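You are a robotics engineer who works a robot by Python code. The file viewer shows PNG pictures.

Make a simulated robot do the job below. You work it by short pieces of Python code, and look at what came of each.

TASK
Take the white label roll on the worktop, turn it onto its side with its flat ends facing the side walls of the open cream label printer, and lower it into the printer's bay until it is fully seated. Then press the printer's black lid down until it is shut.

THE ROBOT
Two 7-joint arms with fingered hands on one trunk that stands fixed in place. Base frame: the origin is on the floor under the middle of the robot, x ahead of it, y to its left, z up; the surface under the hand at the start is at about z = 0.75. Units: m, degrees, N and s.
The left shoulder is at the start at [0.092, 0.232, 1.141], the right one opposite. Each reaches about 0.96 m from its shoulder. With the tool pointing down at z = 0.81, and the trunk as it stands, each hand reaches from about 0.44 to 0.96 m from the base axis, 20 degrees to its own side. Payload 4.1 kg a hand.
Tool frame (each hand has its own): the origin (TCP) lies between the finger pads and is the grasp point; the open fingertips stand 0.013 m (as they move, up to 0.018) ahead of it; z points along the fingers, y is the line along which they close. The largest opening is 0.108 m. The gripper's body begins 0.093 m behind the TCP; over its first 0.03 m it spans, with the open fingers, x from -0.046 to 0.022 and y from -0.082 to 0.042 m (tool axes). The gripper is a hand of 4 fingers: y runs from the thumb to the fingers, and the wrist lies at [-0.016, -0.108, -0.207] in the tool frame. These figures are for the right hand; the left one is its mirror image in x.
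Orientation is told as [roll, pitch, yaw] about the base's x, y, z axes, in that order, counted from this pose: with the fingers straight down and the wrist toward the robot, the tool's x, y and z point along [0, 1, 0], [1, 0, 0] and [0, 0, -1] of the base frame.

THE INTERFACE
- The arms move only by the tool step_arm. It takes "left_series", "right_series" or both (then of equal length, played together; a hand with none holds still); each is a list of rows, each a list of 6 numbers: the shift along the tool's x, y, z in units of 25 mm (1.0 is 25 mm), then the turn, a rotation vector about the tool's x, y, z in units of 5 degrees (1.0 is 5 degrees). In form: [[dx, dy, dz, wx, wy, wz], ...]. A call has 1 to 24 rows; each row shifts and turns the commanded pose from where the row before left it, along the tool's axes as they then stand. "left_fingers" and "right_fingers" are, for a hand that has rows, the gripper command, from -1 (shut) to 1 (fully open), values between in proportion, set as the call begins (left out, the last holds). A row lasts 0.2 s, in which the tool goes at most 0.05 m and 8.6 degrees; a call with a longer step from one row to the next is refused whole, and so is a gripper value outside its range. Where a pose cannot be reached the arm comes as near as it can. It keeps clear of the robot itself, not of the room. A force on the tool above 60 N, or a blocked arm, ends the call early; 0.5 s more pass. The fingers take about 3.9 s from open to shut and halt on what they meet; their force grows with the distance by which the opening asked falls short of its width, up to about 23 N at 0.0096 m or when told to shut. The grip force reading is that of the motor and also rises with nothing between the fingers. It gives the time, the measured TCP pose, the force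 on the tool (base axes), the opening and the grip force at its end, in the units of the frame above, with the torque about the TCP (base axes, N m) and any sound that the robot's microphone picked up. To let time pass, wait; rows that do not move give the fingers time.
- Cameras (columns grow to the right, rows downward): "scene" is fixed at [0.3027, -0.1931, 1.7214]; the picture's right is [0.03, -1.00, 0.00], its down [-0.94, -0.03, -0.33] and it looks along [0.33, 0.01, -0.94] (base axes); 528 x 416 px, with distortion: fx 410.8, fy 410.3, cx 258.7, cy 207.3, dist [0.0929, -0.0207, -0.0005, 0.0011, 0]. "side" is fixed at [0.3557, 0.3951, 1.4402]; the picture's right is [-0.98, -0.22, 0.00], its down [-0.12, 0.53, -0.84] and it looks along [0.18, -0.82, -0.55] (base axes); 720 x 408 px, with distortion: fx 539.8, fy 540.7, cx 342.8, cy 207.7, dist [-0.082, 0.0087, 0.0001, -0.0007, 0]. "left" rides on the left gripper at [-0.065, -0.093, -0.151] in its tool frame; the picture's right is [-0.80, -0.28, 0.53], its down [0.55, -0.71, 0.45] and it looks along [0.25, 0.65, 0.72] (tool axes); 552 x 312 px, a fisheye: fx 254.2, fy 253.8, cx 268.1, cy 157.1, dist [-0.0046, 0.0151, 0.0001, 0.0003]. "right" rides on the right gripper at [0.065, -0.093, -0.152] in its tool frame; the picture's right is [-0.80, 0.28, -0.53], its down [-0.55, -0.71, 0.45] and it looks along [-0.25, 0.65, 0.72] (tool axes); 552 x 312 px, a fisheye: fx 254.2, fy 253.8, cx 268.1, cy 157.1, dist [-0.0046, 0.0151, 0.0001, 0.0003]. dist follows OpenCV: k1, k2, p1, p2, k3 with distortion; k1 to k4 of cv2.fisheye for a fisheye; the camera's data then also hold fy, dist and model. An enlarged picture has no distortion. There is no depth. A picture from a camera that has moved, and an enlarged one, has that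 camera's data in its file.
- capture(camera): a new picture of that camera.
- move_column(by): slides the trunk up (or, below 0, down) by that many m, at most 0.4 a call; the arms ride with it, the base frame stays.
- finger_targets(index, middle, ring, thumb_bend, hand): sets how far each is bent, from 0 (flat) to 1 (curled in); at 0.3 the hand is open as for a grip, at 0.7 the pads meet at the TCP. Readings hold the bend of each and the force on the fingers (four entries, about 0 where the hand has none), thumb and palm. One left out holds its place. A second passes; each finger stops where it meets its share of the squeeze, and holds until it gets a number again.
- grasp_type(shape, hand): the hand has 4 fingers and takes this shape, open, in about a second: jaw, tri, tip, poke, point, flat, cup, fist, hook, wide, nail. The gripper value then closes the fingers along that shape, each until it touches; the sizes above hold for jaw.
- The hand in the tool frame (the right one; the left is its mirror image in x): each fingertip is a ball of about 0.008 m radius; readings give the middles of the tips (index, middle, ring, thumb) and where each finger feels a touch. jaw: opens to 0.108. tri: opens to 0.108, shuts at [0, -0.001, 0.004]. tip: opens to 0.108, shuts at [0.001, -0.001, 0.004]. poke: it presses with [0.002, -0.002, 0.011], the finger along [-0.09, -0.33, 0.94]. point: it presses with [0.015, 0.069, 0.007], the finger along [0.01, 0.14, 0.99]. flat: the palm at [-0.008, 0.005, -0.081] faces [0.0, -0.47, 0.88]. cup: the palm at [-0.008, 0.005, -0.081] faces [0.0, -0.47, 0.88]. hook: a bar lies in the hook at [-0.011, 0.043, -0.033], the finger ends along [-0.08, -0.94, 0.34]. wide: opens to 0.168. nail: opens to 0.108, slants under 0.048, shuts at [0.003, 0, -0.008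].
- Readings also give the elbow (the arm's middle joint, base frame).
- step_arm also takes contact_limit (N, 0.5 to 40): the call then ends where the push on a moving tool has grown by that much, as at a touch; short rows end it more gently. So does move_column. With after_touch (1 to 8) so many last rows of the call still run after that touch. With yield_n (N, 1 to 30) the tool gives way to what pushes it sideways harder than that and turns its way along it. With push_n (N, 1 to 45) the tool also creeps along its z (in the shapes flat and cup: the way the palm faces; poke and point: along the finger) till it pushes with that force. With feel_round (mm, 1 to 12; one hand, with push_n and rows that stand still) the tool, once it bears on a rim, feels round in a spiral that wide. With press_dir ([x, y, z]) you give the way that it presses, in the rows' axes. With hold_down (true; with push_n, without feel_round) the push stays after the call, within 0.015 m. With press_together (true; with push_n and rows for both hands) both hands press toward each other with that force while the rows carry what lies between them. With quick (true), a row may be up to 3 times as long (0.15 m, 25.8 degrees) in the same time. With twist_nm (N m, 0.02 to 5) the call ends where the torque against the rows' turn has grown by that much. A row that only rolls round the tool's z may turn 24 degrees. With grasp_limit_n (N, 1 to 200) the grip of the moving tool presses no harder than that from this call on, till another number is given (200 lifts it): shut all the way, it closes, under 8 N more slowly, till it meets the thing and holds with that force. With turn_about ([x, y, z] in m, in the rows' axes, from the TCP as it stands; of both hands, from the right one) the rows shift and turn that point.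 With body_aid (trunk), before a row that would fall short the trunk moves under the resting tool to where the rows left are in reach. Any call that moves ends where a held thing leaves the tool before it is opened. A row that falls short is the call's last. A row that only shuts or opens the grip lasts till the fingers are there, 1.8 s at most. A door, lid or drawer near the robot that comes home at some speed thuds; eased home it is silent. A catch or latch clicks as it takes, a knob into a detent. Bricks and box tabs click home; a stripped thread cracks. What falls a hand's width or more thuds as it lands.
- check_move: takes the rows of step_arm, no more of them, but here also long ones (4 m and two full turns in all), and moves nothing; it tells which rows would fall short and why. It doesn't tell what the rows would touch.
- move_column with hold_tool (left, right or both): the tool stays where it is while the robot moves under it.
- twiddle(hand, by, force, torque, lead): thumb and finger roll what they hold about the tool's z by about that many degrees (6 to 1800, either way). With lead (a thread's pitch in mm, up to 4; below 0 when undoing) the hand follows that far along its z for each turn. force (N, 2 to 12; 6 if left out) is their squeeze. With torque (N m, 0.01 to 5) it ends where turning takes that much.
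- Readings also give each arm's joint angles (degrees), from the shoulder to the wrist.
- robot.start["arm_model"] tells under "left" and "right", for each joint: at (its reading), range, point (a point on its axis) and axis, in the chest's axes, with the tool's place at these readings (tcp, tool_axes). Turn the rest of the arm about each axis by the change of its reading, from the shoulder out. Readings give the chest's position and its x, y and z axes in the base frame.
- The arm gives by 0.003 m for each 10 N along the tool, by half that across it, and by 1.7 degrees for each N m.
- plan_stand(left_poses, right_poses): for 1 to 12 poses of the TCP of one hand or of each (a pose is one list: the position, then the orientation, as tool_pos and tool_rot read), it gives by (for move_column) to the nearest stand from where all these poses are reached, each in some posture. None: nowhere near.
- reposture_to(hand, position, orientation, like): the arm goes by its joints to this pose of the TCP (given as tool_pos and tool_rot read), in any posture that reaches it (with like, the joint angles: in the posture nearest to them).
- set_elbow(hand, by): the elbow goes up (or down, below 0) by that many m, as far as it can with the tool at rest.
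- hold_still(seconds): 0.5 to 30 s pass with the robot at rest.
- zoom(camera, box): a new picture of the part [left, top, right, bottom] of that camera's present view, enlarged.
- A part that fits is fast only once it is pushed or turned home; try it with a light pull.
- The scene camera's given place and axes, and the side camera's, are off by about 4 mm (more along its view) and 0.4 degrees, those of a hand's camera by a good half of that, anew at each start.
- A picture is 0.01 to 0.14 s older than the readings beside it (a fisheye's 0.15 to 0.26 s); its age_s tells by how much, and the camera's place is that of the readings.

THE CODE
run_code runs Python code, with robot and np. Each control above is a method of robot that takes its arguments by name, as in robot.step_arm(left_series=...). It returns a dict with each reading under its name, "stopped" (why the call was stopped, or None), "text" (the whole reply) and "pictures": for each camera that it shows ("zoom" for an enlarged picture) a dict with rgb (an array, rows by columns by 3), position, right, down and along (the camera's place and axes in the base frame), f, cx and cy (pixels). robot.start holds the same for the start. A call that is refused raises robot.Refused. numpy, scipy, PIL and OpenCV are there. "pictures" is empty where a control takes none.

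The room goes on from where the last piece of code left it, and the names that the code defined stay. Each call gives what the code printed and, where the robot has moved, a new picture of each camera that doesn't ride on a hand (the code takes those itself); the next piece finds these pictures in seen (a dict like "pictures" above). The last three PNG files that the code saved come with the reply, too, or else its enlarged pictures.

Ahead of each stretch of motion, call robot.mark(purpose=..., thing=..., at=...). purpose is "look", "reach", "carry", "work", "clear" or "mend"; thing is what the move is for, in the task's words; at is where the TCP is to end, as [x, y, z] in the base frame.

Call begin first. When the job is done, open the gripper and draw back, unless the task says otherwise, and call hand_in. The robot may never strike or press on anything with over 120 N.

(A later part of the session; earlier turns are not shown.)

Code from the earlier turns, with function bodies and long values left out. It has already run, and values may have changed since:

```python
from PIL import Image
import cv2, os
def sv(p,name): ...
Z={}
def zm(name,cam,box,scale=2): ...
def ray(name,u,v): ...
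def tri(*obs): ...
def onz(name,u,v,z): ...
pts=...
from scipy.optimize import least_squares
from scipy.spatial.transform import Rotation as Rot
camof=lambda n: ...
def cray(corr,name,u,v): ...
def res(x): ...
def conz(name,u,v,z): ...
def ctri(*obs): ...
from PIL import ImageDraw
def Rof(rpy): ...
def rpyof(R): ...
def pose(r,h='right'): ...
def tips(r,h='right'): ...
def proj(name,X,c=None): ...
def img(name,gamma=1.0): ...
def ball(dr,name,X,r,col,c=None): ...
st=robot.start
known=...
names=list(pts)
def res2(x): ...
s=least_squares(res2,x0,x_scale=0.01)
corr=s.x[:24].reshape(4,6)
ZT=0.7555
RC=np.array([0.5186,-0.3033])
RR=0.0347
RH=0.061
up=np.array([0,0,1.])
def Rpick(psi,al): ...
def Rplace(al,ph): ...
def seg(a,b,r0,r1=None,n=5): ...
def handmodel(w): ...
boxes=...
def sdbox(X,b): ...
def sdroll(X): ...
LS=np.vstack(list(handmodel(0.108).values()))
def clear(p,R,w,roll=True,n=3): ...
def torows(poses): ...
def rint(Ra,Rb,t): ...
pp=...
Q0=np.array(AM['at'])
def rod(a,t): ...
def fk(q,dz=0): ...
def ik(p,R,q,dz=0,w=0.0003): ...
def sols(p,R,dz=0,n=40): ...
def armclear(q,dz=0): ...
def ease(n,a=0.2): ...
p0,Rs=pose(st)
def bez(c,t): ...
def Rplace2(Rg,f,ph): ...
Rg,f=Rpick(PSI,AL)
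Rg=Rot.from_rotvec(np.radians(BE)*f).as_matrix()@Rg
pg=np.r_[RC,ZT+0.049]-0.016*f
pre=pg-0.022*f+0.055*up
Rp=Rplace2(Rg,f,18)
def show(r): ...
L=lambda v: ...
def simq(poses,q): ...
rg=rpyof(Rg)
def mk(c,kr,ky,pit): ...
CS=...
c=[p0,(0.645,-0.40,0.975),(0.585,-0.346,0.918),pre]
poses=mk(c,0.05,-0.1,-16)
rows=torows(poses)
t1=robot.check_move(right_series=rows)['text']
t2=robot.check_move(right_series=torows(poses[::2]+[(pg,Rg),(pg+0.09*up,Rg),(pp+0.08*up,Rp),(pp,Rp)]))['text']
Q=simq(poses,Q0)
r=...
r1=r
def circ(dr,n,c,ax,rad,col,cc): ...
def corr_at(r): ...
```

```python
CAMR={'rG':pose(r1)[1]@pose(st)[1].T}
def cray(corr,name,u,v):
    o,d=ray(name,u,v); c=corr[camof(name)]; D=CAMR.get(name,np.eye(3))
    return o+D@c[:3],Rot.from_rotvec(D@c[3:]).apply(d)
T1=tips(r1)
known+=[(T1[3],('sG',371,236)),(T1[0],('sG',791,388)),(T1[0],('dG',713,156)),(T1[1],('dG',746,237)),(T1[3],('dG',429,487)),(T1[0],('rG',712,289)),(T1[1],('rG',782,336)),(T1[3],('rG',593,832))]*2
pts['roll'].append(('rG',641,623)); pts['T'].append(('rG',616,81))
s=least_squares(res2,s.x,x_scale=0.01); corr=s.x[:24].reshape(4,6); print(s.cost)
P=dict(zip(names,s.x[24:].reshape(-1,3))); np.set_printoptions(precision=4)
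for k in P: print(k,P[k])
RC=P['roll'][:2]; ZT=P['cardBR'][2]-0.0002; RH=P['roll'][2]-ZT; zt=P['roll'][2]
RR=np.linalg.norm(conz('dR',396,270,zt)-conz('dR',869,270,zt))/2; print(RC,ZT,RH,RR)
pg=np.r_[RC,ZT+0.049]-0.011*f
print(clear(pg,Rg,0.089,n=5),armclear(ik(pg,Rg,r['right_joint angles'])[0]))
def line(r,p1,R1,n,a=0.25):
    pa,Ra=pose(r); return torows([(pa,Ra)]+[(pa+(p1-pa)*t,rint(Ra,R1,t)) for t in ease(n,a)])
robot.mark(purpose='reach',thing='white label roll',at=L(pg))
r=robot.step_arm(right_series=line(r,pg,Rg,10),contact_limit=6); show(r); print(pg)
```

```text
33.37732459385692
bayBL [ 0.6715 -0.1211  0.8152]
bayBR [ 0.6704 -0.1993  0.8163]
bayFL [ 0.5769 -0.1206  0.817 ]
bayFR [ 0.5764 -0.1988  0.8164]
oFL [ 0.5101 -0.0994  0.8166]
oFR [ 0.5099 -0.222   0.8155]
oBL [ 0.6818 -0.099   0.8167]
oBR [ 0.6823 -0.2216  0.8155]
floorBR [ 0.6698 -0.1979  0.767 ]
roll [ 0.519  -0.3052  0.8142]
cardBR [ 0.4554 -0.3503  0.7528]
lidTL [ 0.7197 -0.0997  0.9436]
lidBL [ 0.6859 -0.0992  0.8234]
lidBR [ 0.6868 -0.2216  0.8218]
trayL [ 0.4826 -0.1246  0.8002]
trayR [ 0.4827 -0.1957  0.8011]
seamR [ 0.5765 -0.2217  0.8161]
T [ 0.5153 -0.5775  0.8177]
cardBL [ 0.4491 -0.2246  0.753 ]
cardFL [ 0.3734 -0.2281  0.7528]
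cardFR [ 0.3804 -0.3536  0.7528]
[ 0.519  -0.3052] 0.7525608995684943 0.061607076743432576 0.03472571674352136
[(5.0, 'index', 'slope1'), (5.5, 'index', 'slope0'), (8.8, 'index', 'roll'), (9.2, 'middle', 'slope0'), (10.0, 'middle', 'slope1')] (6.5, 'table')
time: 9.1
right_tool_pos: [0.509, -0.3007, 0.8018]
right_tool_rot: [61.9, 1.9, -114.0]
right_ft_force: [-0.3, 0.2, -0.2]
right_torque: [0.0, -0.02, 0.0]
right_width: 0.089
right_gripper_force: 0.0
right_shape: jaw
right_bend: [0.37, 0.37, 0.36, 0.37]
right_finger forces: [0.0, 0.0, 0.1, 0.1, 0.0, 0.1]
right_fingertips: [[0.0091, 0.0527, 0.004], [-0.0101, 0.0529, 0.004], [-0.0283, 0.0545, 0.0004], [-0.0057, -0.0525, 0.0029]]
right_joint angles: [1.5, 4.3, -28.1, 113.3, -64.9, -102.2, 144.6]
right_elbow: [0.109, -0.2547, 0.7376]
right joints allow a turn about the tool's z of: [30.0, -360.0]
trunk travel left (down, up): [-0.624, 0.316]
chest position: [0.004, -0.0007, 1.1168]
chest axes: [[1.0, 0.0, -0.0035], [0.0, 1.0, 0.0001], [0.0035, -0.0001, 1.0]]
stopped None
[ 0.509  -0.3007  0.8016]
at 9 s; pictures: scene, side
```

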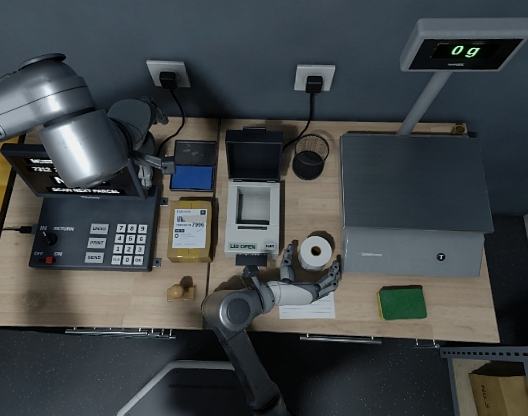

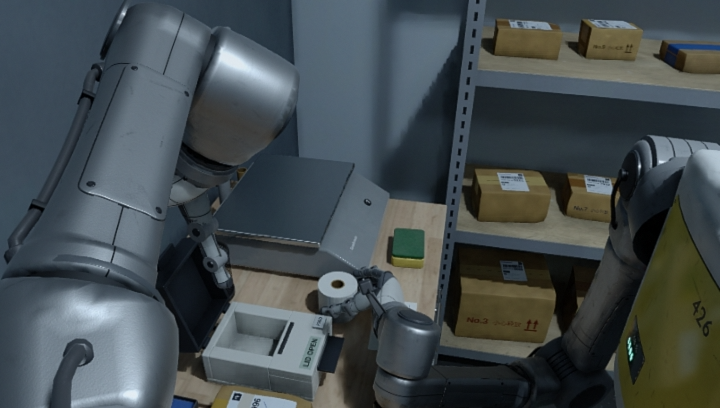

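```python
r=robot.step_arm(right_series=[[0]*6],right_fingers=0.05,grasp_limit_n=16); show(r); r2=r
def look_roll(r,cen,ax,boxs,boxd,tag='G'):
    zm('s'+tag+'2','scene',boxs); zm('d'+tag+'2','side',boxd); zm('r'+tag+'2','right',[130,60,350,300])
    for n in ['s'+tag+'2','d'+tag+'2','r'+tag+'2']:
        im=img(n,0.7); dr=ImageDraw.Draw(im); cc=corr_at(r)
        for X in tips(r): ball(dr,n,X,0.008,'lime',cc)
        circ(dr,n,cen+ax*RH/2,ax,RR,'red',cc); circ(dr,n,cen+ax*RH/2,ax,0.012,'red',cc); circ(dr,n,cen-ax*RH/2,ax,RR,'orange',cc)
        im.save(n+'.png')
    CAMR['r'+tag+'2']=pose(r)[1]@pose(st)[1].T
look_roll(r,np.r_[RC,ZT+RH/2],up,[265,220,355,305],[305,250,415,335])
```

```text
time: 10.6
right_tool_pos: [0.5089, -0.3007, 0.8018]
right_tool_rot: [62.1, 2.0, -114.0]
right_ft_force: [-0.7, -0.1, -0.4]
right_mean force: [-0.5, 0.11, 0.08]
right_torque: [0.02, 0.02, 0.01]
right_width: 0.0608
right_gripper_force: 12.1
right_shape: jaw
right_bend: [0.46, 0.47, 0.51, 0.49]
right_finger forces: [8.0, 3.9, 0.3, 0.0, 12.1, 0.1]
right_fingertips: [[0.0093, 0.04, 0.0034], [-0.0102, 0.0396, 0.0047], [-0.0272, 0.0336, -0.0001], [-0.0049, -0.0382, 0.0032]]
right_touch: [[0.0086, 0.0345, 0.0044], [-0.0094, 0.0335, 0.0061], [-0.0246, 0.0287, 0.0038], [-0.0029, -0.0326, 0.0045]]
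right_joint angles: [1.5, 4.3, -28.1, 113.3, -64.9, -102.2, 144.6]
right_elbow: [0.109, -0.2547, 0.7376]
right joints allow a turn about the tool's z of: [30.0, -360.0]
trunk travel left (down, up): [-0.624, 0.316]
chest position: [0.004, -0.0007, 1.1168]
chest axes: [[1.0, 0.0, -0.0035], [0.0, 1.0, 0.0001], [0.0035, -0.0001, 1.0]]
stopped None
sG2 {'position': array([ 0.3027, -0.1931,  1.7214]), 'right': array([ 0.0346, -0.9994,  0.    ]), 'down': array([-0.9429, -0.0326, -0.3315]), 'along': array([ 0.3313,  0.0115, -0.9435]), 'f': 2030.3, 'cx': 11.8, 'cy': -62.8, 'age_s': 0.064, 'rgb': (419, 528, 3), 'scale': 2}
dG2 {'position': array([0.3557, 0.3951, 1.4402]), 'right': array([-0.9761, -0.2175,  0.    ]), 'down': array([-0.1187,  0.5324, -0.8381]), 'along': array([ 0.1823, -0.818 , -0.5455]), 'f': 2595.3, 'cx': 276.6, 'cy': -203.4, 'age_s': 0.036, 'rgb': (411, 720, 3), 'scale': 2}
rG2 {'position': array([ 0.4496, -0.1766,  0.9315]), 'right': array([-0.8812,  0.0976, -0.4625]), 'down': array([ 0.4205,  0.609 , -0.6725]), 'along': array([ 0.216 , -0.7871, -0.5777]), 'f': 474.9, 'cx': 349.6, 'cy': 213.6, 'age_s': 0.171, 'rgb': (552, 552, 3), 'scale': 2}
at 11 s; pictures: scene, side, sG2.png, dG2.png, rG2.png
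```

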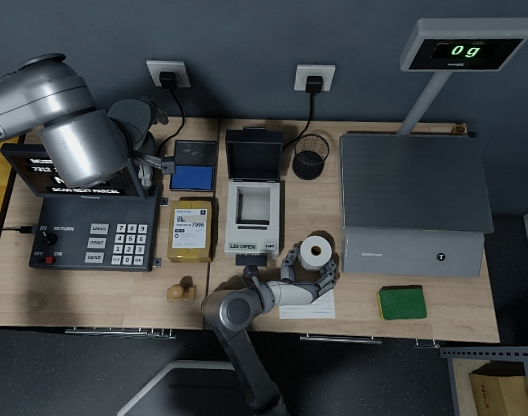

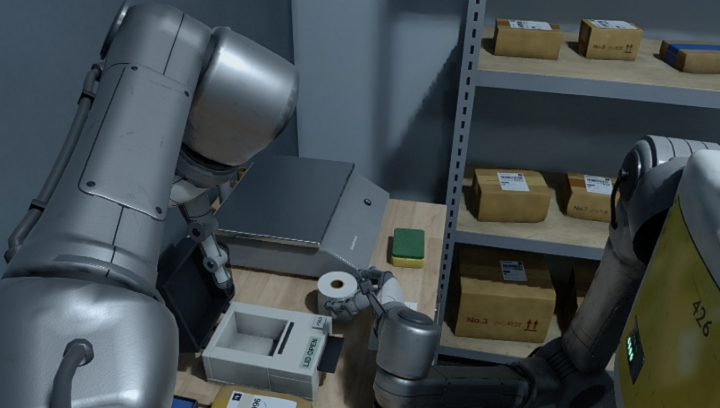

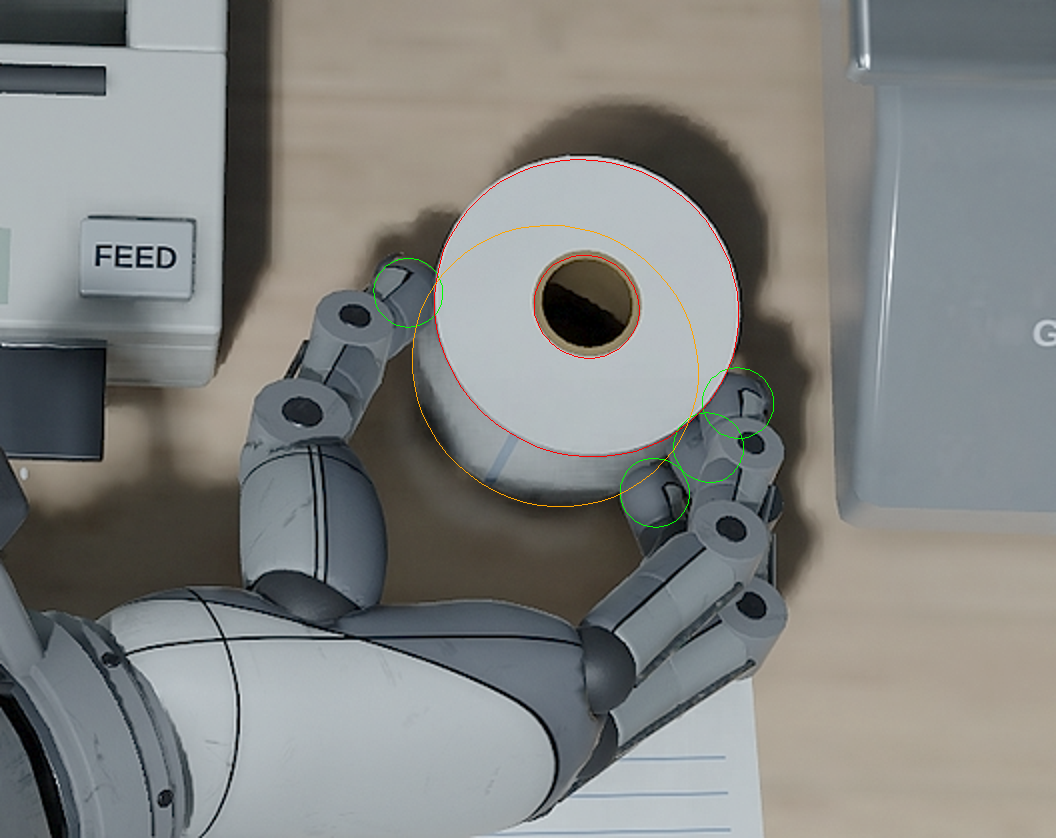

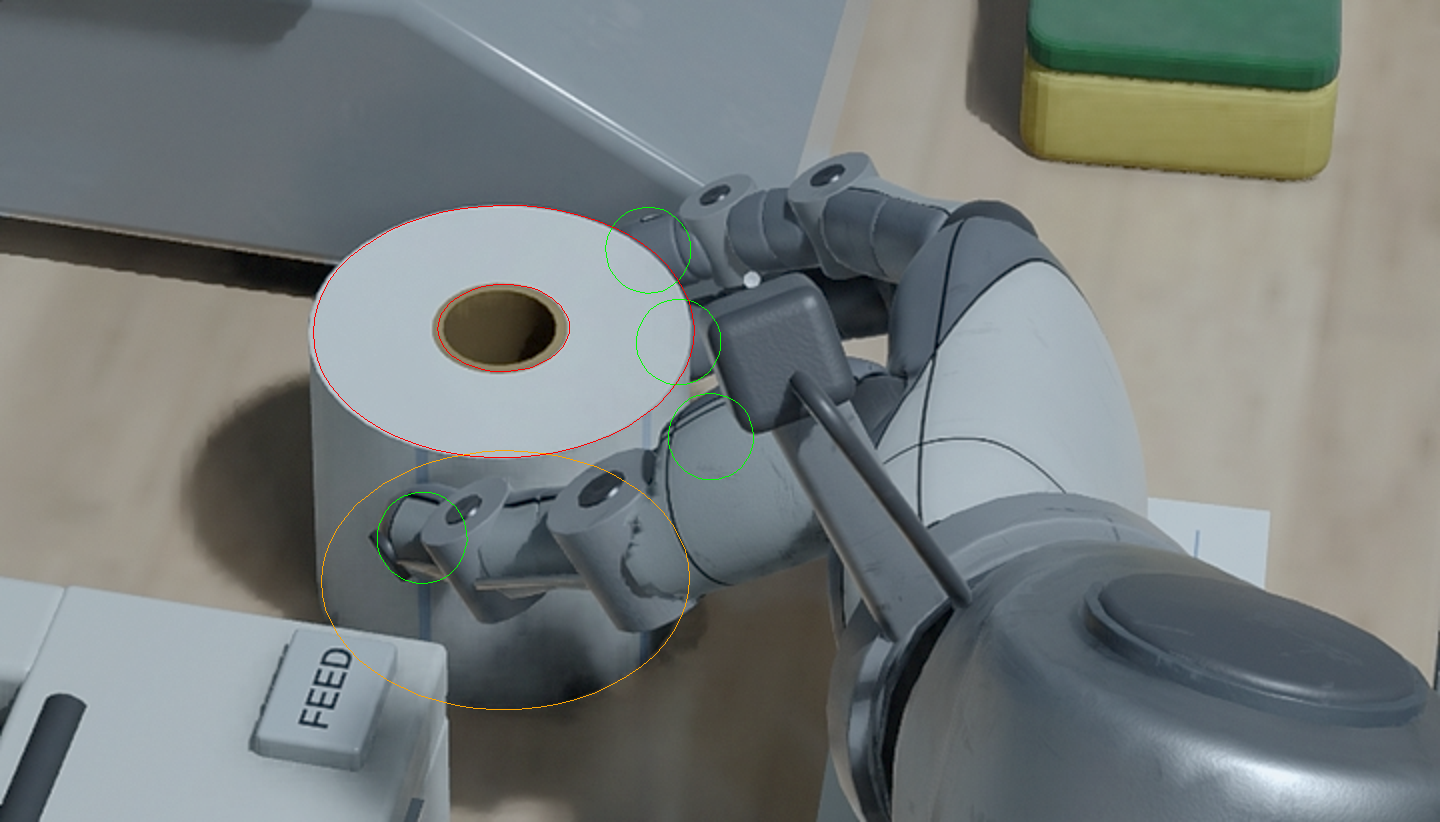

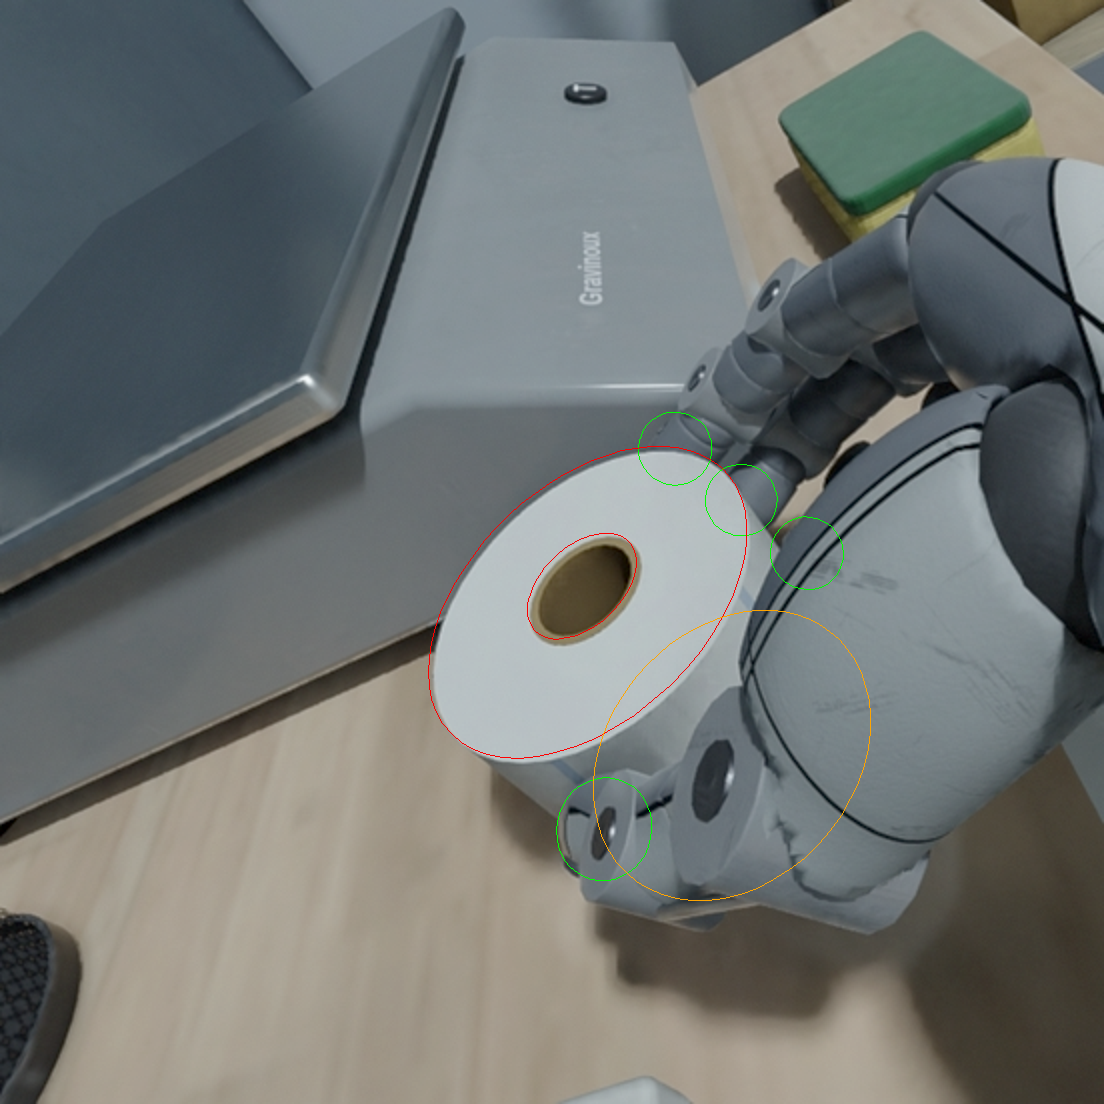

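```python
pa,Ra=pose(r2); cen0=np.r_[RC+[0.0006,0.0],ZT+RH/2]; cT=Ra.T@(cen0-pa); aT=Ra.T@up; print(cT,aT)
BAY=np.array([0.6238,-0.160]); ZR=0.816; ZF=0.767
Rp=Rplace2(Ra,f,16); pp=np.array([0.631,BAY[1],ZF+RR+0.004])-Rp@cT; print(pp,Rp@aT)
robot.mark(purpose='carry',thing='white label roll',at=L(pp))
r=robot.step_arm(right_series=line(r,pa+[0.002,0.002,0.045],Ra,6,0.35)); show(r)
p,R=pose(r); look_roll(r,p+R@cT,R@aT,[265,215,355,300],[305,230,415,315])
```

```text
[-0.0108  0.0004  0.0189] [ 0.8832 -0.0349 -0.4676]
[ 0.628  -0.1416  0.817 ] [0. 1. 0.]
time: 12.3
right_tool_pos: [0.5106, -0.3005, 0.8448]
right_tool_rot: [62.3, 2.1, -114.4]
right_ft_force: [0.3, 0.6, -2.6]
right_torque: [0.0, -0.01, 0.0]
right_width: 0.0606
right_gripper_force: 9.9
right_shape: jaw
right_bend: [0.47, 0.47, 0.51, 0.48]
right_finger forces: [5.6, 2.6, 0.2, 0.0, 8.6, 0.1]
right_fingertips: [[0.0093, 0.039, 0.0038], [-0.0103, 0.0377, 0.0039], [-0.0267, 0.0332, -0.0002], [-0.0035, -0.0381, 0.0033]]
right_touch: [[0.0097, 0.0336, 0.0051], [-0.0091, 0.0327, 0.0068], -, [-0.0029, -0.0326, 0.0052]]
right_joint angles: [5.7, 3.3, -27.1, 117.5, -66.0, -106.3, 137.4]
right_elbow: [0.1354, -0.246, 0.7406]
right joints allow a turn about the tool's z of: [30.0, -220.0]
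trunk travel left (down, up): [-0.624, 0.316]
chest position: [0.0043, -0.0006, 1.117]
chest axes: [[1.0, 0.0, -0.0038], [0.0, 1.0, 0.0], [0.0038, 0.0, 1.0]]
stopped None
sG2 {'position': array([ 0.3027, -0.1931,  1.7214]), 'right': array([ 0.0346, -0.9994,  0.    ]), 'down': array([-0.9429, -0.0326, -0.3315]), 'along': array([ 0.3313,  0.0115, -0.9435]), 'f': 2028.5, 'cx': 12.1, 'cy': -37.9, 'age_s': 0.093, 'rgb': (419, 528, 3), 'scale': 2}
dG2 {'position': array([0.3557, 0.3951, 1.4402]), 'right': array([-0.9761, -0.2175,  0.    ]), 'down': array([-0.1187,  0.5324, -0.8381]), 'along': array([ 0.1823, -0.818 , -0.5455]), 'f': 2600.8, 'cx': 276.4, 'cy': -107.4, 'age_s': 0.065, 'rgb': (411, 720, 3), 'scale': 2}
rG2 {'position': array([ 0.4524, -0.1749,  0.9773]), 'right': array([-0.8775,  0.1077, -0.4674]), 'down': array([ 0.4301,  0.608 , -0.6674]), 'along': array([ 0.2123, -0.7866, -0.5798]), 'f': 474.9, 'cx': 349.6, 'cy': 213.6, 'age_s': 0.167, 'rgb': (552, 552, 3), 'scale': 2}
at 12 s; pictures: scene, side, sG2.png, dG2.png, rG2.png
```

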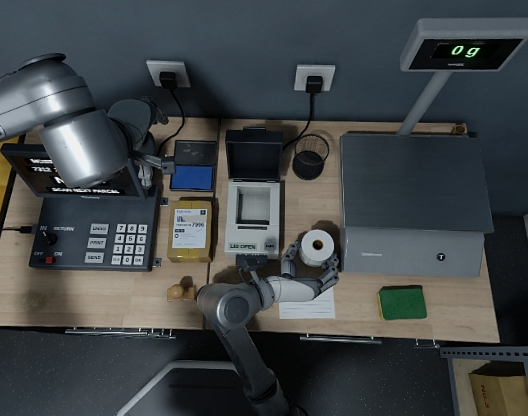

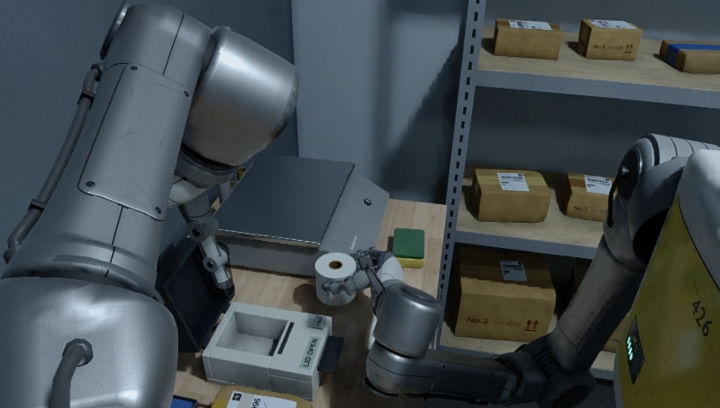

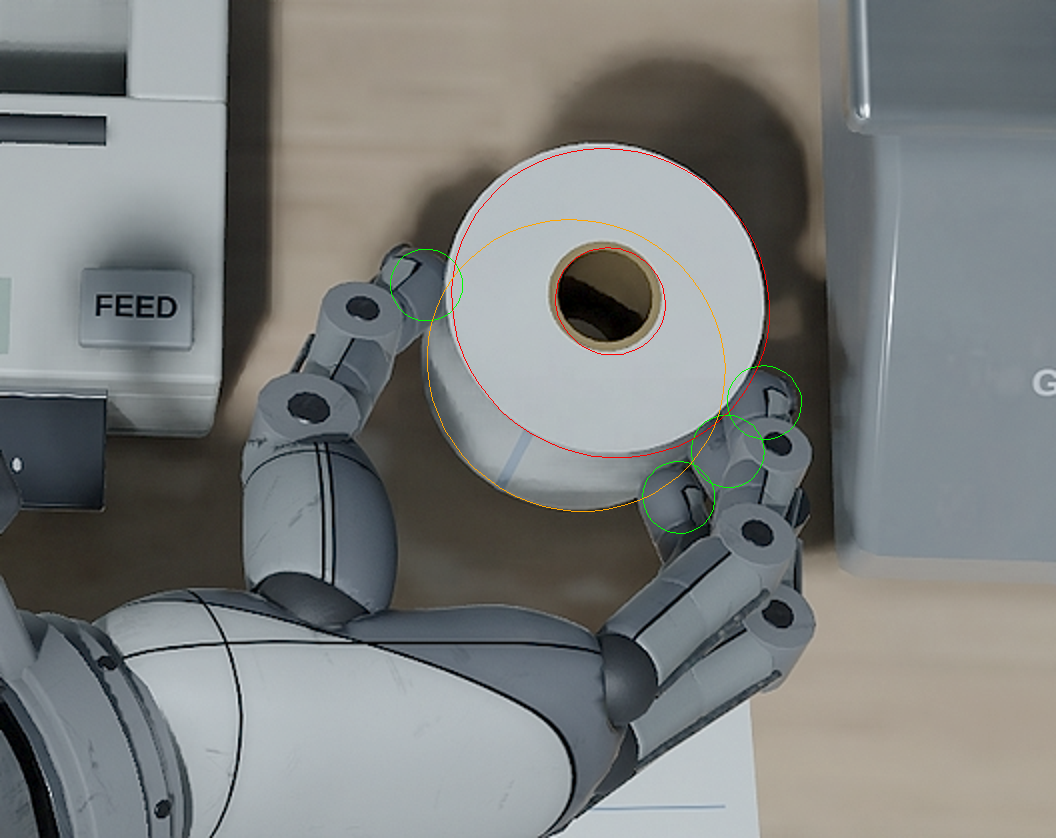

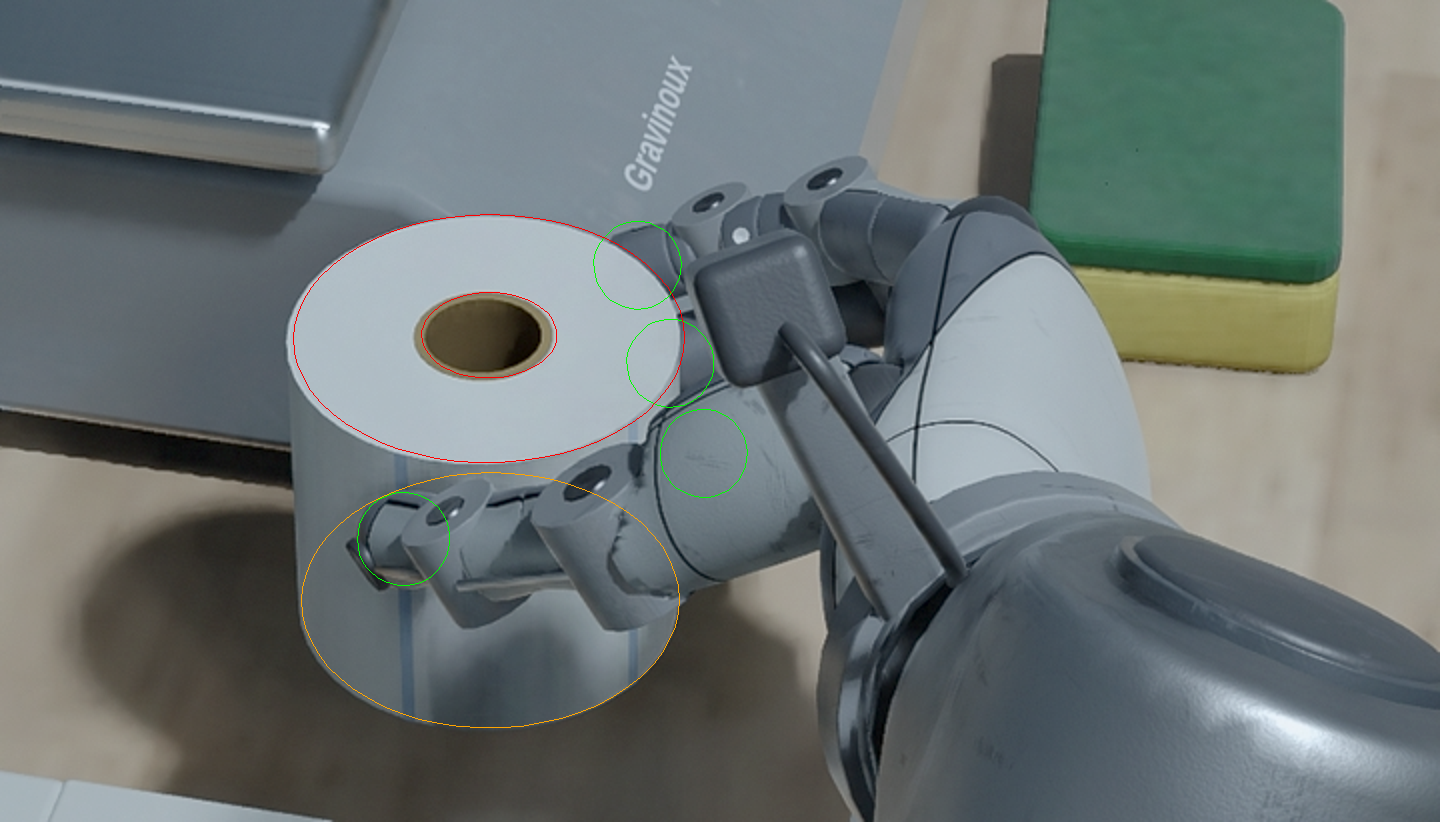

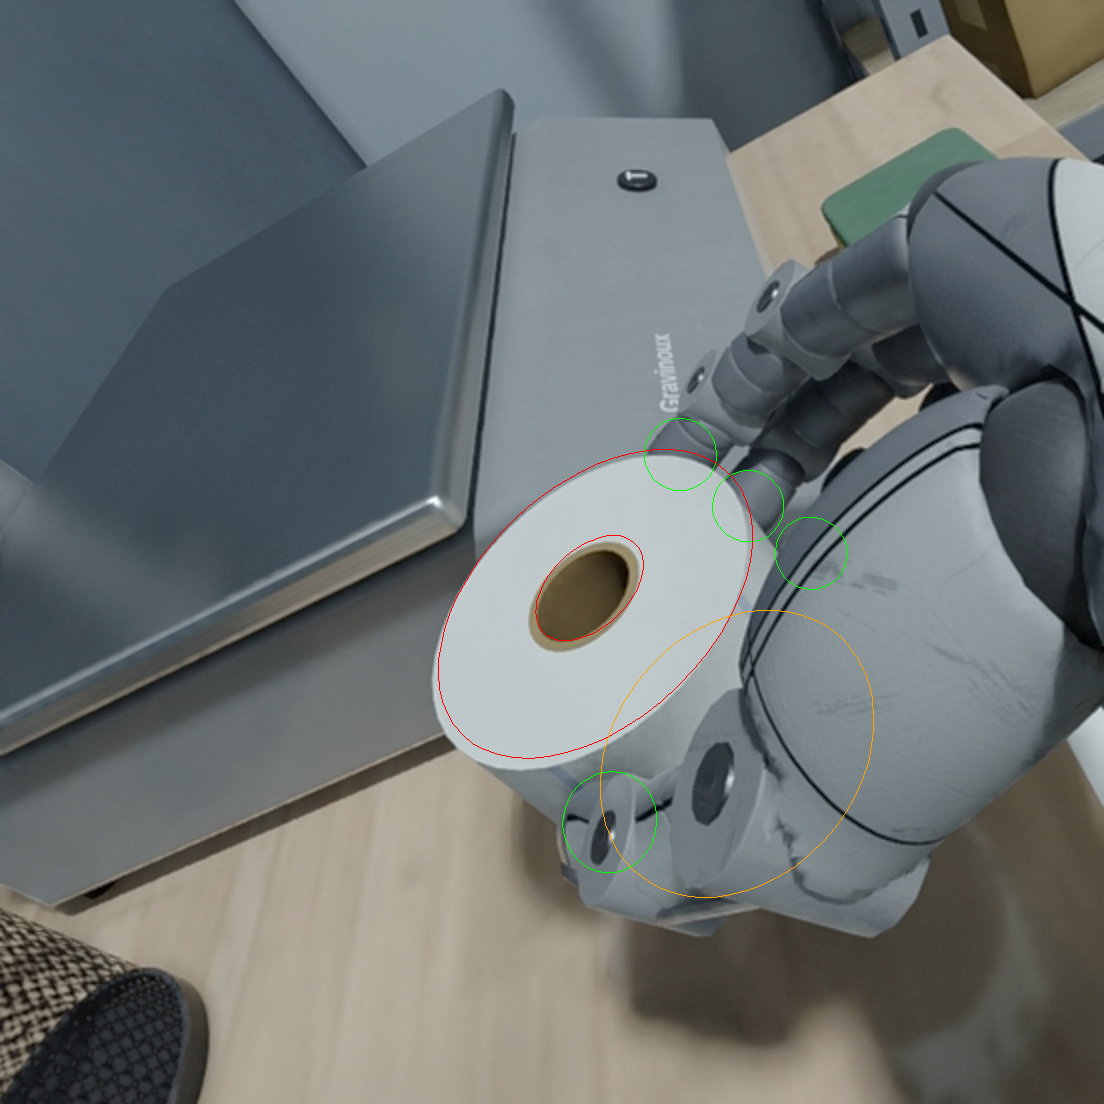

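```python
def core(name='rC',box=[190,160,270,240]):
    p=robot.zoom(camera='right',box=box)['pictures']['zoom']; p['scale']=1; Z[name]=p
    a=cv2.GaussianBlur(p['rgb'].astype(np.float32),(0,0),1.0)
    m=((a[...,0]-a[...,2])/(a.sum(2)+30)>0.045).astype(np.uint8)
    n,lab,stt,cen=cv2.connectedComponentsWithStats(m)
    best=min([i for i in range(1,n) if stt[i,4]>1500],key=lambda i:np.linalg.norm(cen[i]-276))
    cn=max(cv2.findContours((lab==best).astype(np.uint8),cv2.RETR_EXTERNAL,cv2.CHAIN_APPROX_NONE)[0],key=len)
    e=cv2.fitEllipse(cn); Image.fromarray(p['rgb']).save(name+'.png'); return np.round(e[0],2),np.round(e[1],1),p['f']
print(core())
r=robot.hold_still(seconds=0.8); show(r)
print(core())
```

```text
(array([339.42, 270.63]), array([138.9, 226.6]), 1628.9)
time: 13.1
right_tool_pos: [0.5105, -0.3006, 0.8446]
right_tool_rot: [62.3, 2.1, -114.4]
right_ft_force: [0.4, -1.0, -2.0]
right_mean force: [-0.07, -0.13, -1.92]
right_torque: [0.0, 0.04, 0.03]
right_width: 0.0604
right_gripper_force: 9.1
right_shape: jaw
right_bend: [0.47, 0.47, 0.51, 0.49]
right_finger forces: [5.9, 2.7, 0.2, 0.0, 8.8, 0.0]
right_fingertips: [[0.0093, 0.039, 0.0038], [-0.0103, 0.0377, 0.0039], [-0.0267, 0.0332, -0.0002], [-0.0035, -0.0381, 0.0033]]
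right_touch: [[0.0093, 0.034, 0.0045], [-0.0096, 0.033, 0.0063], -, [-0.0033, -0.0336, 0.0038]]
right_joint angles: [5.6, 3.4, -27.1, 117.5, -66.0, -106.3, 137.5]
right_elbow: [0.1354, -0.246, 0.7406]
trunk travel left (down, up): [-0.624, 0.316]
chest position: [0.0043, -0.0007, 1.117]
chest axes: [[1.0, 0.0, -0.0038], [0.0, 1.0, 0.0001], [0.0038, -0.0001, 1.0]]
stopped None
(array([338.62, 270.18]), array([139. , 226.5]), 1628.9)
at 13 s; pictures: scene, side, rC.png
```

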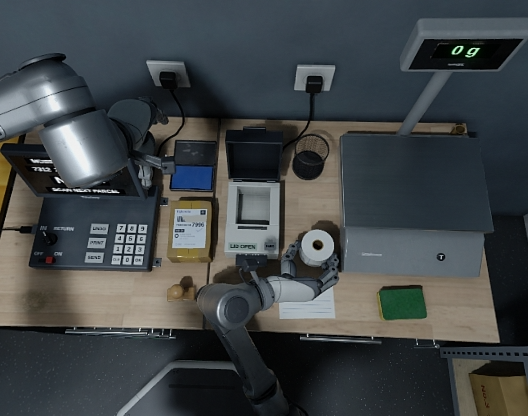

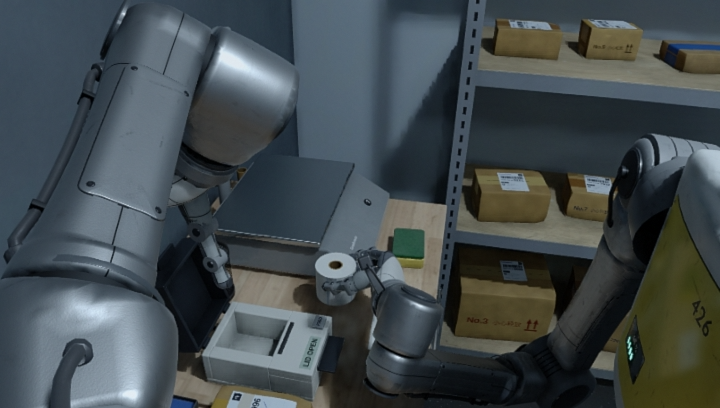

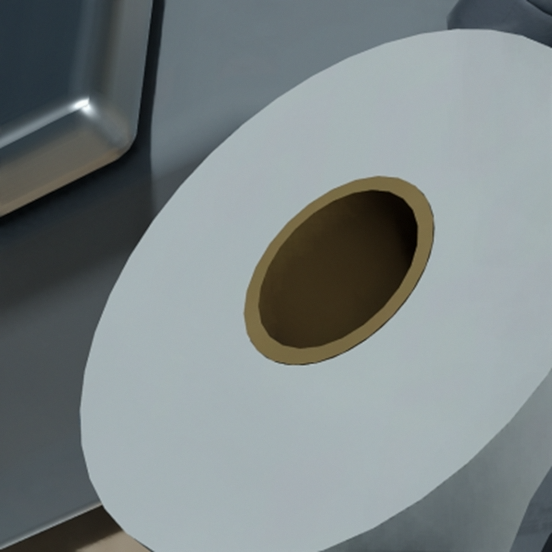

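```python
for k in boxes: boxes[k]=(np.array(boxes[k][0])+[0,-0.0018,-0.0027],np.array(boxes[k][1])+[0.0005,-0.0018,-0.0027])
print('hinge',ctri(('sL',287,674),('dL',729,684)),ctri(('sL',660,686),('dL',852,474)))
print('tab',ctri(('sL',648,82),('dL',545,78)),'outer',ctri(('sL',835,124),('dL',612,50)))
HG=np.array([0.6855,-0.1605,0.820])
def lidax(a): a=np.radians(a); return np.array([-np.cos(a),0,np.sin(a)]),np.array([np.sin(a),0,np.cos(a)])
LIDP=[((0,-0.062,0.030),(0.129,0.062,0.035)),((0,-0.062,0),(0.006,0.062,0.035)),((0.123,-0.062,0),(0.129,0.062,0.035)),((0,-0.062,0),(0.129,-0.056,0.035)),((0,0.056,0),(0.129,0.062,0.035)),((0.129,-0.025,0.022),(0.146,0.025,0.031))]
def sdlid(X,a=105.5):
    e1,e2=lidax(a); D=X-HG; Y=np.c_[D@e1,D[:,1],D@e2]; return np.min([sdbox(Y,b) for b in LIDP],axis=0)
def lidclear(p,R,w,a=105.5):
    return sorted((round(float((sdlid(p+S[:,:3]@R.T,a)-S[:,3]).min())*1000,1),k) for k,S in handmodel(w).items())
def rollpts(c,ax):
    a=np.cross(ax,[0.3,0.5,0.8]);a/=np.linalg.norm(a);b=np.cross(ax,a); t=np.linspace(0,2*np.pi,40)
    C=RR*(np.outer(np.cos(t),a)+np.outer(np.sin(t),b)); return np.vstack([c+ax*h+C for h in (-RH/2,0,RH/2)])
pa,Ra=pose(r); cT=cT+Ra.T@np.array([0.001,0.001,-0.0005])
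ca=pa+Ra@cT; ch=np.array([0.626,-0.160,ZR+RR+0.012])
c=[ca,ca+[0.004,0.012,0.075],ch+[-0.04,-0.03,0.055],ch]
poses=[(pa,Ra)]
for t in ease(22,0.25):
    R=rint(Ra,Rp,t); poses.append((bez(c,t)-R@cT,R))
rows=torows(poses); A=np.array(rows); print(np.linalg.norm(A[:,:3],axis=1).max()*25,np.linalg.norm(A[:,3:],axis=1).max()*5)
Q=simq(poses,r['right_joint angles'])
for (p,R),q in list(zip(poses[1:],Q))[1::2]:
    X=rollpts(p+R@cT,R@aT); print(p.round(3),q.round(),clear(p,R,0.062,False,2),lidclear(p,R,0.062)[0],armclear(q),min((round(float(sdbox(X,b).min())*1000),k) for k,b in boxes.items()))
print(robot.check_move(right_series=torows(poses+[(pp,Rp)]))['text'])
q=ik(pp,Rp,Q[-1])[0]; print(q.round(),armclear(q),clear(pp,Rp,0.062,False,8),lidclear(pp,Rp,0.062)[:3])
```

```text
hinge (array([ 0.6837, -0.1108,  0.8203]), [0.4, 0.4]) (array([ 0.6831, -0.1902,  0.8207]), [0.3, 0.3])
tab (array([ 0.7503, -0.1847,  0.9538]), [0.6, 0.6]) outer (array([ 0.7523, -0.221 ,  0.9365]), [0.5, 0.5])
14.963356353992088 7.561363783408757
[ 0.511 -0.3    0.85 ] [   6.    4.  -27.  118.  -65. -106.  135.] [(30.7, 'middle', 'slope2'), (31.6, 'ring', 'slope1')] (155.1, 'thumb') (30.8, 'table') (29, 'slope0')
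[ 0.515 -0.295  0.864] [   8.    6.  -29.  120.  -65. -107.  126.] [(40.0, 'ring', 'slope2'), (41.5, 'middle', 'slope3')] (156.1, 'thumb') (35.9, 'table') (31, 'slope2')
[ 0.523 -0.282  0.884] [  11.    9.  -31.  122.  -62. -109.  111.] [(43.9, 'thumb', 'feed'), (47.4, 'thumb', 'printer')] (156.2, 'thumb') (39.0, 'table') (41, 'printer')
[ 0.535 -0.263  0.9  ] [  16.   11.  -33.  123.  -59. -110.   96.] [(46.9, 'thumb', 'feed'), (53.1, 'thumb', 'printer')] (154.1, 'thumb') (34.8, 'table') (37, 'printer')
[ 0.55 -0.24  0.91] [  21.   13.  -36.  124.  -54. -112.   83.] [(52.2, 'thumb', 'feed'), (59.5, 'thumb', 'printer')] (137.2, 'index') (23.7, 'table') (34, 'feed')
[ 0.566 -0.216  0.914] [  25.   14.  -38.  122.  -48. -113.   71.] [(56.3, 'thumb', 'feed'), (62.3, 'thumb', 'printer')] (108.9, 'index') (8.5, 'table') (34, 'printer')
[ 0.583 -0.191  0.911] [  29.   15.  -40.  120.  -41. -113.   61.] [(58.8, 'thumb', 'feed'), (61.1, 'thumb', 'printer')] (85.2, 'index') (-6.0, 'table') (34, 'printer')
[ 0.6   -0.169  0.903] [  33.   15.  -42.  118.  -34. -113.   52.] [(55.7, 'thumb', 'printer'), (62.7, 'thumb', 'feed')] (71.6, 'index') (-5.3, 'table') (30, 'printer')
[ 0.614 -0.152  0.889] [  36.   16.  -43.  114.  -26. -112.   43.] [(46.8, 'thumb', 'printer'), (62.9, 'wrist', 'lefthand')] (58.5, 'middle') (4.7, 'table') (22, 'printer')
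[ 0.622 -0.143  0.879] [  37.   16.  -44.  112.  -22. -111.   39.] [(39.7, 'thumb', 'printer'), (51.0, 'wrist', 'lefthand')] (44.6, 'middle') (11.2, 'table') (15, 'printer')
[ 0.624 -0.141  0.875] [  38.   16.  -45.  112.  -21. -111.   37.] [(36.9, 'thumb', 'printer'), (47.4, 'wrist', 'lefthand')] (39.7, 'index') (13.2, 'table') (12, 'printer')
every row is in reach
right fingertips at the last pose, as now bent (base frame): [[0.668, -0.134, 0.822], [0.664, -0.151, 0.83], [0.655, -0.164, 0.839], [0.59, -0.142, 0.807]]
[  33.   17.  -48.  107.  -23. -104.   42.] (-5.6, 'table') [(-20.9, 'thumb', 'printer'), (-7.7, 'index', 'printer'), (0.7, 'middle', 'printer'), (12.0, 'ring', 'printer'), (42.1, 'thumb', 'table'), (45.6, 'thumb', 'parcel'), (46.9, 'cam', 'term'), (49.7, 'index', 'parcel')] [(9.0, 'index'), (12.0, 'middle'), (18.8, 'ring')]
at 13 s; pictures: scene, side
```

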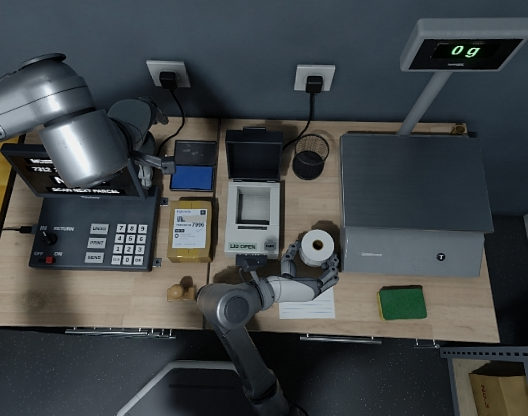

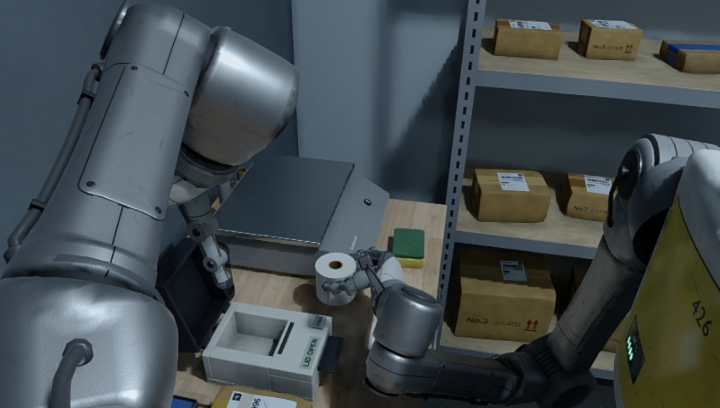

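```python
HG=np.array([0.6835,-0.1605,0.8205])
LIDP=[((0,-0.062,0.031),(0.130,0.062,0.036)),((0,-0.062,0.001),(0.006,0.062,0.036)),((0.124,-0.062,0.001),(0.130,0.062,0.036)),((0,-0.062,0.001),(0.13,-0.056,0.036)),((0,0.056,0.001),(0.13,0.062,0.036)),((0.13,-0.025,0.025),(0.147,0.025,0.033))]
e1,e2=lidax(105.5)
for X in (P['lidTL'],P['lidBL'],np.array([0.7503,-0.1847,0.9538]),np.array([0.7523,-0.221,0.9365])): print((X-HG)@e1,(X-HG)@e2)
LS0=LS.copy()
def simq(poses,q,dz=0):
    out=[]
    for p,R in poses[1:]:
        q,e=ik(p,R,q,dz,w=0.0003); out.append(q)
    return np.array(out)
def lidpose(a,R,s=0.11,h=0.044,w=0.068):
    e1,e2=lidax(a); return HG+s*e1+h*e2-R@np.array([-0.001,w/2+0.008,0.004]),R
for dz in (0.08,0.12):
    print('dz',dz); LS=LS0+[0,0,dz,0]
    cb=ca+[0,0,dz]; c=[cb,cb+[0.03,0.045,0.0],ch+[-0.015,-0.015,0.04],ch]
    poses=[(pa+[0,0,dz],Ra)]
    for t in ease(22,0.25):
        R=rint(Ra,Rp,t); poses.append((bez(c,t)-R@cT,R))
    poses=poses[::2]+[(pp,Rp),(np.array([0.625,-0.15,0.92]),Rof([-15,-16,0])),(np.array([0.68,-0.17,0.975]),Rof([0,-12,0])),lidpose(107,Rof([0,-3,0]),0.15),lidpose(105,Rof([0,0,0])),lidpose(60,Rof([0,0,0])),lidpose(30,Rof([0,-5,0])),lidpose(0,Rof([0,-8,0]))]
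    Q=simq(poses,r['right_joint angles'],dz)
    for (p,R),q in list(zip(poses[1:],Q)):
        X=rollpts(p+R@cT,R@aT); print(p.round(3),q.round(),clear(p,R,0.062,False,1),armclear(q,dz),min((round(float(sdbox(X,b).min())*1000),k) for k,b in boxes.items()))
```

```text
0.1282854252924636 0.002029635564503369
0.0034714932290505957 0.0014961815971331835
0.14630346293473698 0.02874763874310436
0.13016713284638431 0.035298123555675444
dz 0.08
[ 0.513 -0.297  0.925] [   6.    4.  -27.  117.  -65. -106.  136.] [(79.9, 'middle', 'platter')] (92.8, 'table') (41, 'platter')
[ 0.521 -0.287  0.925] [   7.    6.  -29.  116.  -65. -106.  129.] [(78.6, 'middle', 'platter')] (91.1, 'table') (45, 'platter')
[ 0.535 -0.268  0.926] [   9.    8.  -32.  116.  -63. -105.  118.] [(77.7, 'thumb', 'feed')] (87.6, 'table') (54, 'feed')
[ 0.552 -0.245  0.924] [  13.   10.  -36.  115.  -59. -105.  106.] [(71.2, 'thumb', 'feed')] (82.6, 'table') (45, 'feed')
[ 0.569 -0.222  0.921] [  16.   12.  -39.  114.  -55. -105.   94.] [(67.4, 'thumb', 'feed')] (76.4, 'table') (39, 'printer')
[ 0.585 -0.199  0.916] [  20.   13.  -41.  112.  -49. -104.   83.] [(64.6, 'thumb', 'printer')] (69.3, 'table') (35, 'printer')
[ 0.6   -0.178  0.908] [  23.   15.  -44.  111.  -43. -104.   72.] [(58.1, 'thumb', 'printer')] (62.1, 'table') (31, 'printer')
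[ 0.612 -0.16   0.898] [  27.   16.  -46.  109.  -36. -103.   61.] [(51.0, 'thumb', 'printer')] (59.3, 'table') (25, 'printer')
[ 0.62  -0.148  0.886] [  30.   17.  -48.  107.  -29. -103.   52.] [(43.7, 'thumb', 'printer')] (62.6, 'table') (19, 'printer')
[ 0.623 -0.142  0.878] [  31.   17.  -49.  106.  -25. -102.   46.] [(38.7, 'thumb', 'printer')] (66.5, 'table') (14, 'printer')
[ 0.624 -0.141  0.875] [  32.   18.  -49.  106.  -23. -102.   44.] [(36.9, 'thumb', 'printer')] (68.0, 'table') (12, 'printer')
[ 0.628 -0.142  0.817] [ 29.  18. -52. 100. -25. -95.  50.] [(-20.9, 'thumb', 'printer')] (62.0, 'table') (-30, 'printer')
[ 0.625 -0.15   0.92 ] [ 31.  21. -41. 117. -12. -99.  43.] [(80.4, 'thumb', 'printer')] (76.8, 'table') (48, 'printer')
[ 0.68  -0.17   0.975] [ 36.  22. -25. 114.   9. -95.  39.] [(91.0, 'cam', 'lefthand')] (107.6, 'table') (81, 'cup')
[ 0.727 -0.16   0.953] [ 44.  20. -24.  99.  16. -94.  38.] [(89.7, 'cam', 'lefthand')] (87.7, 'lefthand') (75, 'cup')
[ 0.712 -0.16   0.919] [ 41.  20. -25.  99.  16. -94.  38.] [(78.0, 'ring', 'cup')] (95.7, 'lefthand') (45, 'printer')
[ 0.625 -0.16   0.942] [  35.   20.  -25.  118.   14. -107.   40.] [(91.3, 'cam', 'lefthand')] (96.0, 'table') (61, 'printer')
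[ 0.568 -0.16   0.914] [  25.   21.  -30.  129.    5. -104.   42.] [(75.6, 'thumb', 'feed')] (72.2, 'table') (33, 'printer')
[ 0.531 -0.16   0.863] [ 14.  22. -35. 131.  -4. -95.  44.] [(30.1, 'thumb', 'printer')] (99.8, 'table') (-18, 'printer')
dz 0.12
[ 0.513 -0.297  0.965] [   6.    4.  -27.  117.  -65. -106.  136.] [(106.3, 'ring', 'platter')] (125.2, 'table') (68, 'platter')
[ 0.521 -0.287  0.965] [   7.    6.  -29.  116.  -65. -106.  129.] [(105.8, 'ring', 'platter')] (123.2, 'table') (71, 'platter')
[ 0.535 -0.268  0.961] [   9.    8.  -32.  115.  -63. -105.  119.] [(105.9, 'ring', 'platter')] (119.1, 'table') (77, 'platter')
[ 0.552 -0.245  0.955] [  12.   10.  -36.  114.  -59. -104.  108.] [(101.1, 'thumb', 'feed')] (113.7, 'table') (73, 'feed')
[ 0.569 -0.222  0.945] [  15.   12.  -39.  112.  -55. -103.   97.] [(90.0, 'thumb', 'feed')] (107.7, 'table') (63, 'feed')
[ 0.585 -0.199  0.932] [  18.   14.  -42.  110.  -50. -102.   86.] [(80.4, 'thumb', 'feed')] (101.9, 'table') (51, 'printer')
[ 0.6   -0.178  0.918] [  21.   15.  -45.  108.  -44. -101.   76.] [(67.7, 'thumb', 'printer')] (97.1, 'table') (40, 'printer')
[ 0.612 -0.16   0.902] [ 25.  16. -47. 105. -37. -99.  65.] [(55.1, 'thumb', 'printer')] (94.7, 'table') (29, 'printer')
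[ 0.62  -0.148  0.887] [ 27.  17. -50. 103. -30. -98.  56.] [(44.6, 'thumb', 'printer')] (96.6, 'table') (20, 'printer')
[ 0.623 -0.142  0.878] [ 29.  18. -51. 102. -26. -98.  50.] [(38.8, 'thumb', 'printer')] (99.5, 'table') (14, 'printer')
[ 0.624 -0.141  0.875] [ 30.  18. -51. 102. -25. -98.  48.] [(36.9, 'thumb', 'printer')] (100.7, 'table') (12, 'printer')
[ 0.628 -0.142  0.817] [ 27.  18. -54.  95. -27. -91.  54.] [(-20.9, 'thumb', 'printer')] (68.5, 'parcel') (-30, 'printer')
[ 0.625 -0.15   0.92 ] [ 28.  22. -44. 114. -14. -94.  47.] [(80.4, 'thumb', 'printer')] (110.2, 'table') (48, 'printer')
[ 0.68  -0.17   0.975] [ 33.  25. -29. 113.   8. -89.  43.] [(111.6, 'cam', 'lefthand')] (129.5, 'lefthand') (81, 'cup')
[ 0.727 -0.16   0.953] [ 41.  22. -28.  98.  16. -89.  40.] [(96.5, 'middle', 'wall')] (104.6, 'lefthand') (75, 'cup')
[ 0.712 -0.16   0.919] [ 39.  22. -29.  97.  16. -89.  41.] [(78.0, 'ring', 'cup')] (118.3, 'lefthand') (45, 'printer')
[ 0.625 -0.16   0.942] [  32.   23.  -29.  116.   14. -101.   44.] [(100.5, 'ring', 'cup')] (126.8, 'table') (61, 'printer')
[ 0.568 -0.16   0.914] [ 22.  24. -34. 126.   4. -97.  46.] [(75.6, 'thumb', 'feed')] (112.4, 'table') (33, 'printer')
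[ 0.531 -0.16   0.863] [ 12.  25. -39. 127.  -6. -88.  48.] [(30.1, 'thumb', 'printer')] (137.4, 'table') (-18, 'printer')
at 13 s; pictures: none, as the robot has not moved
```

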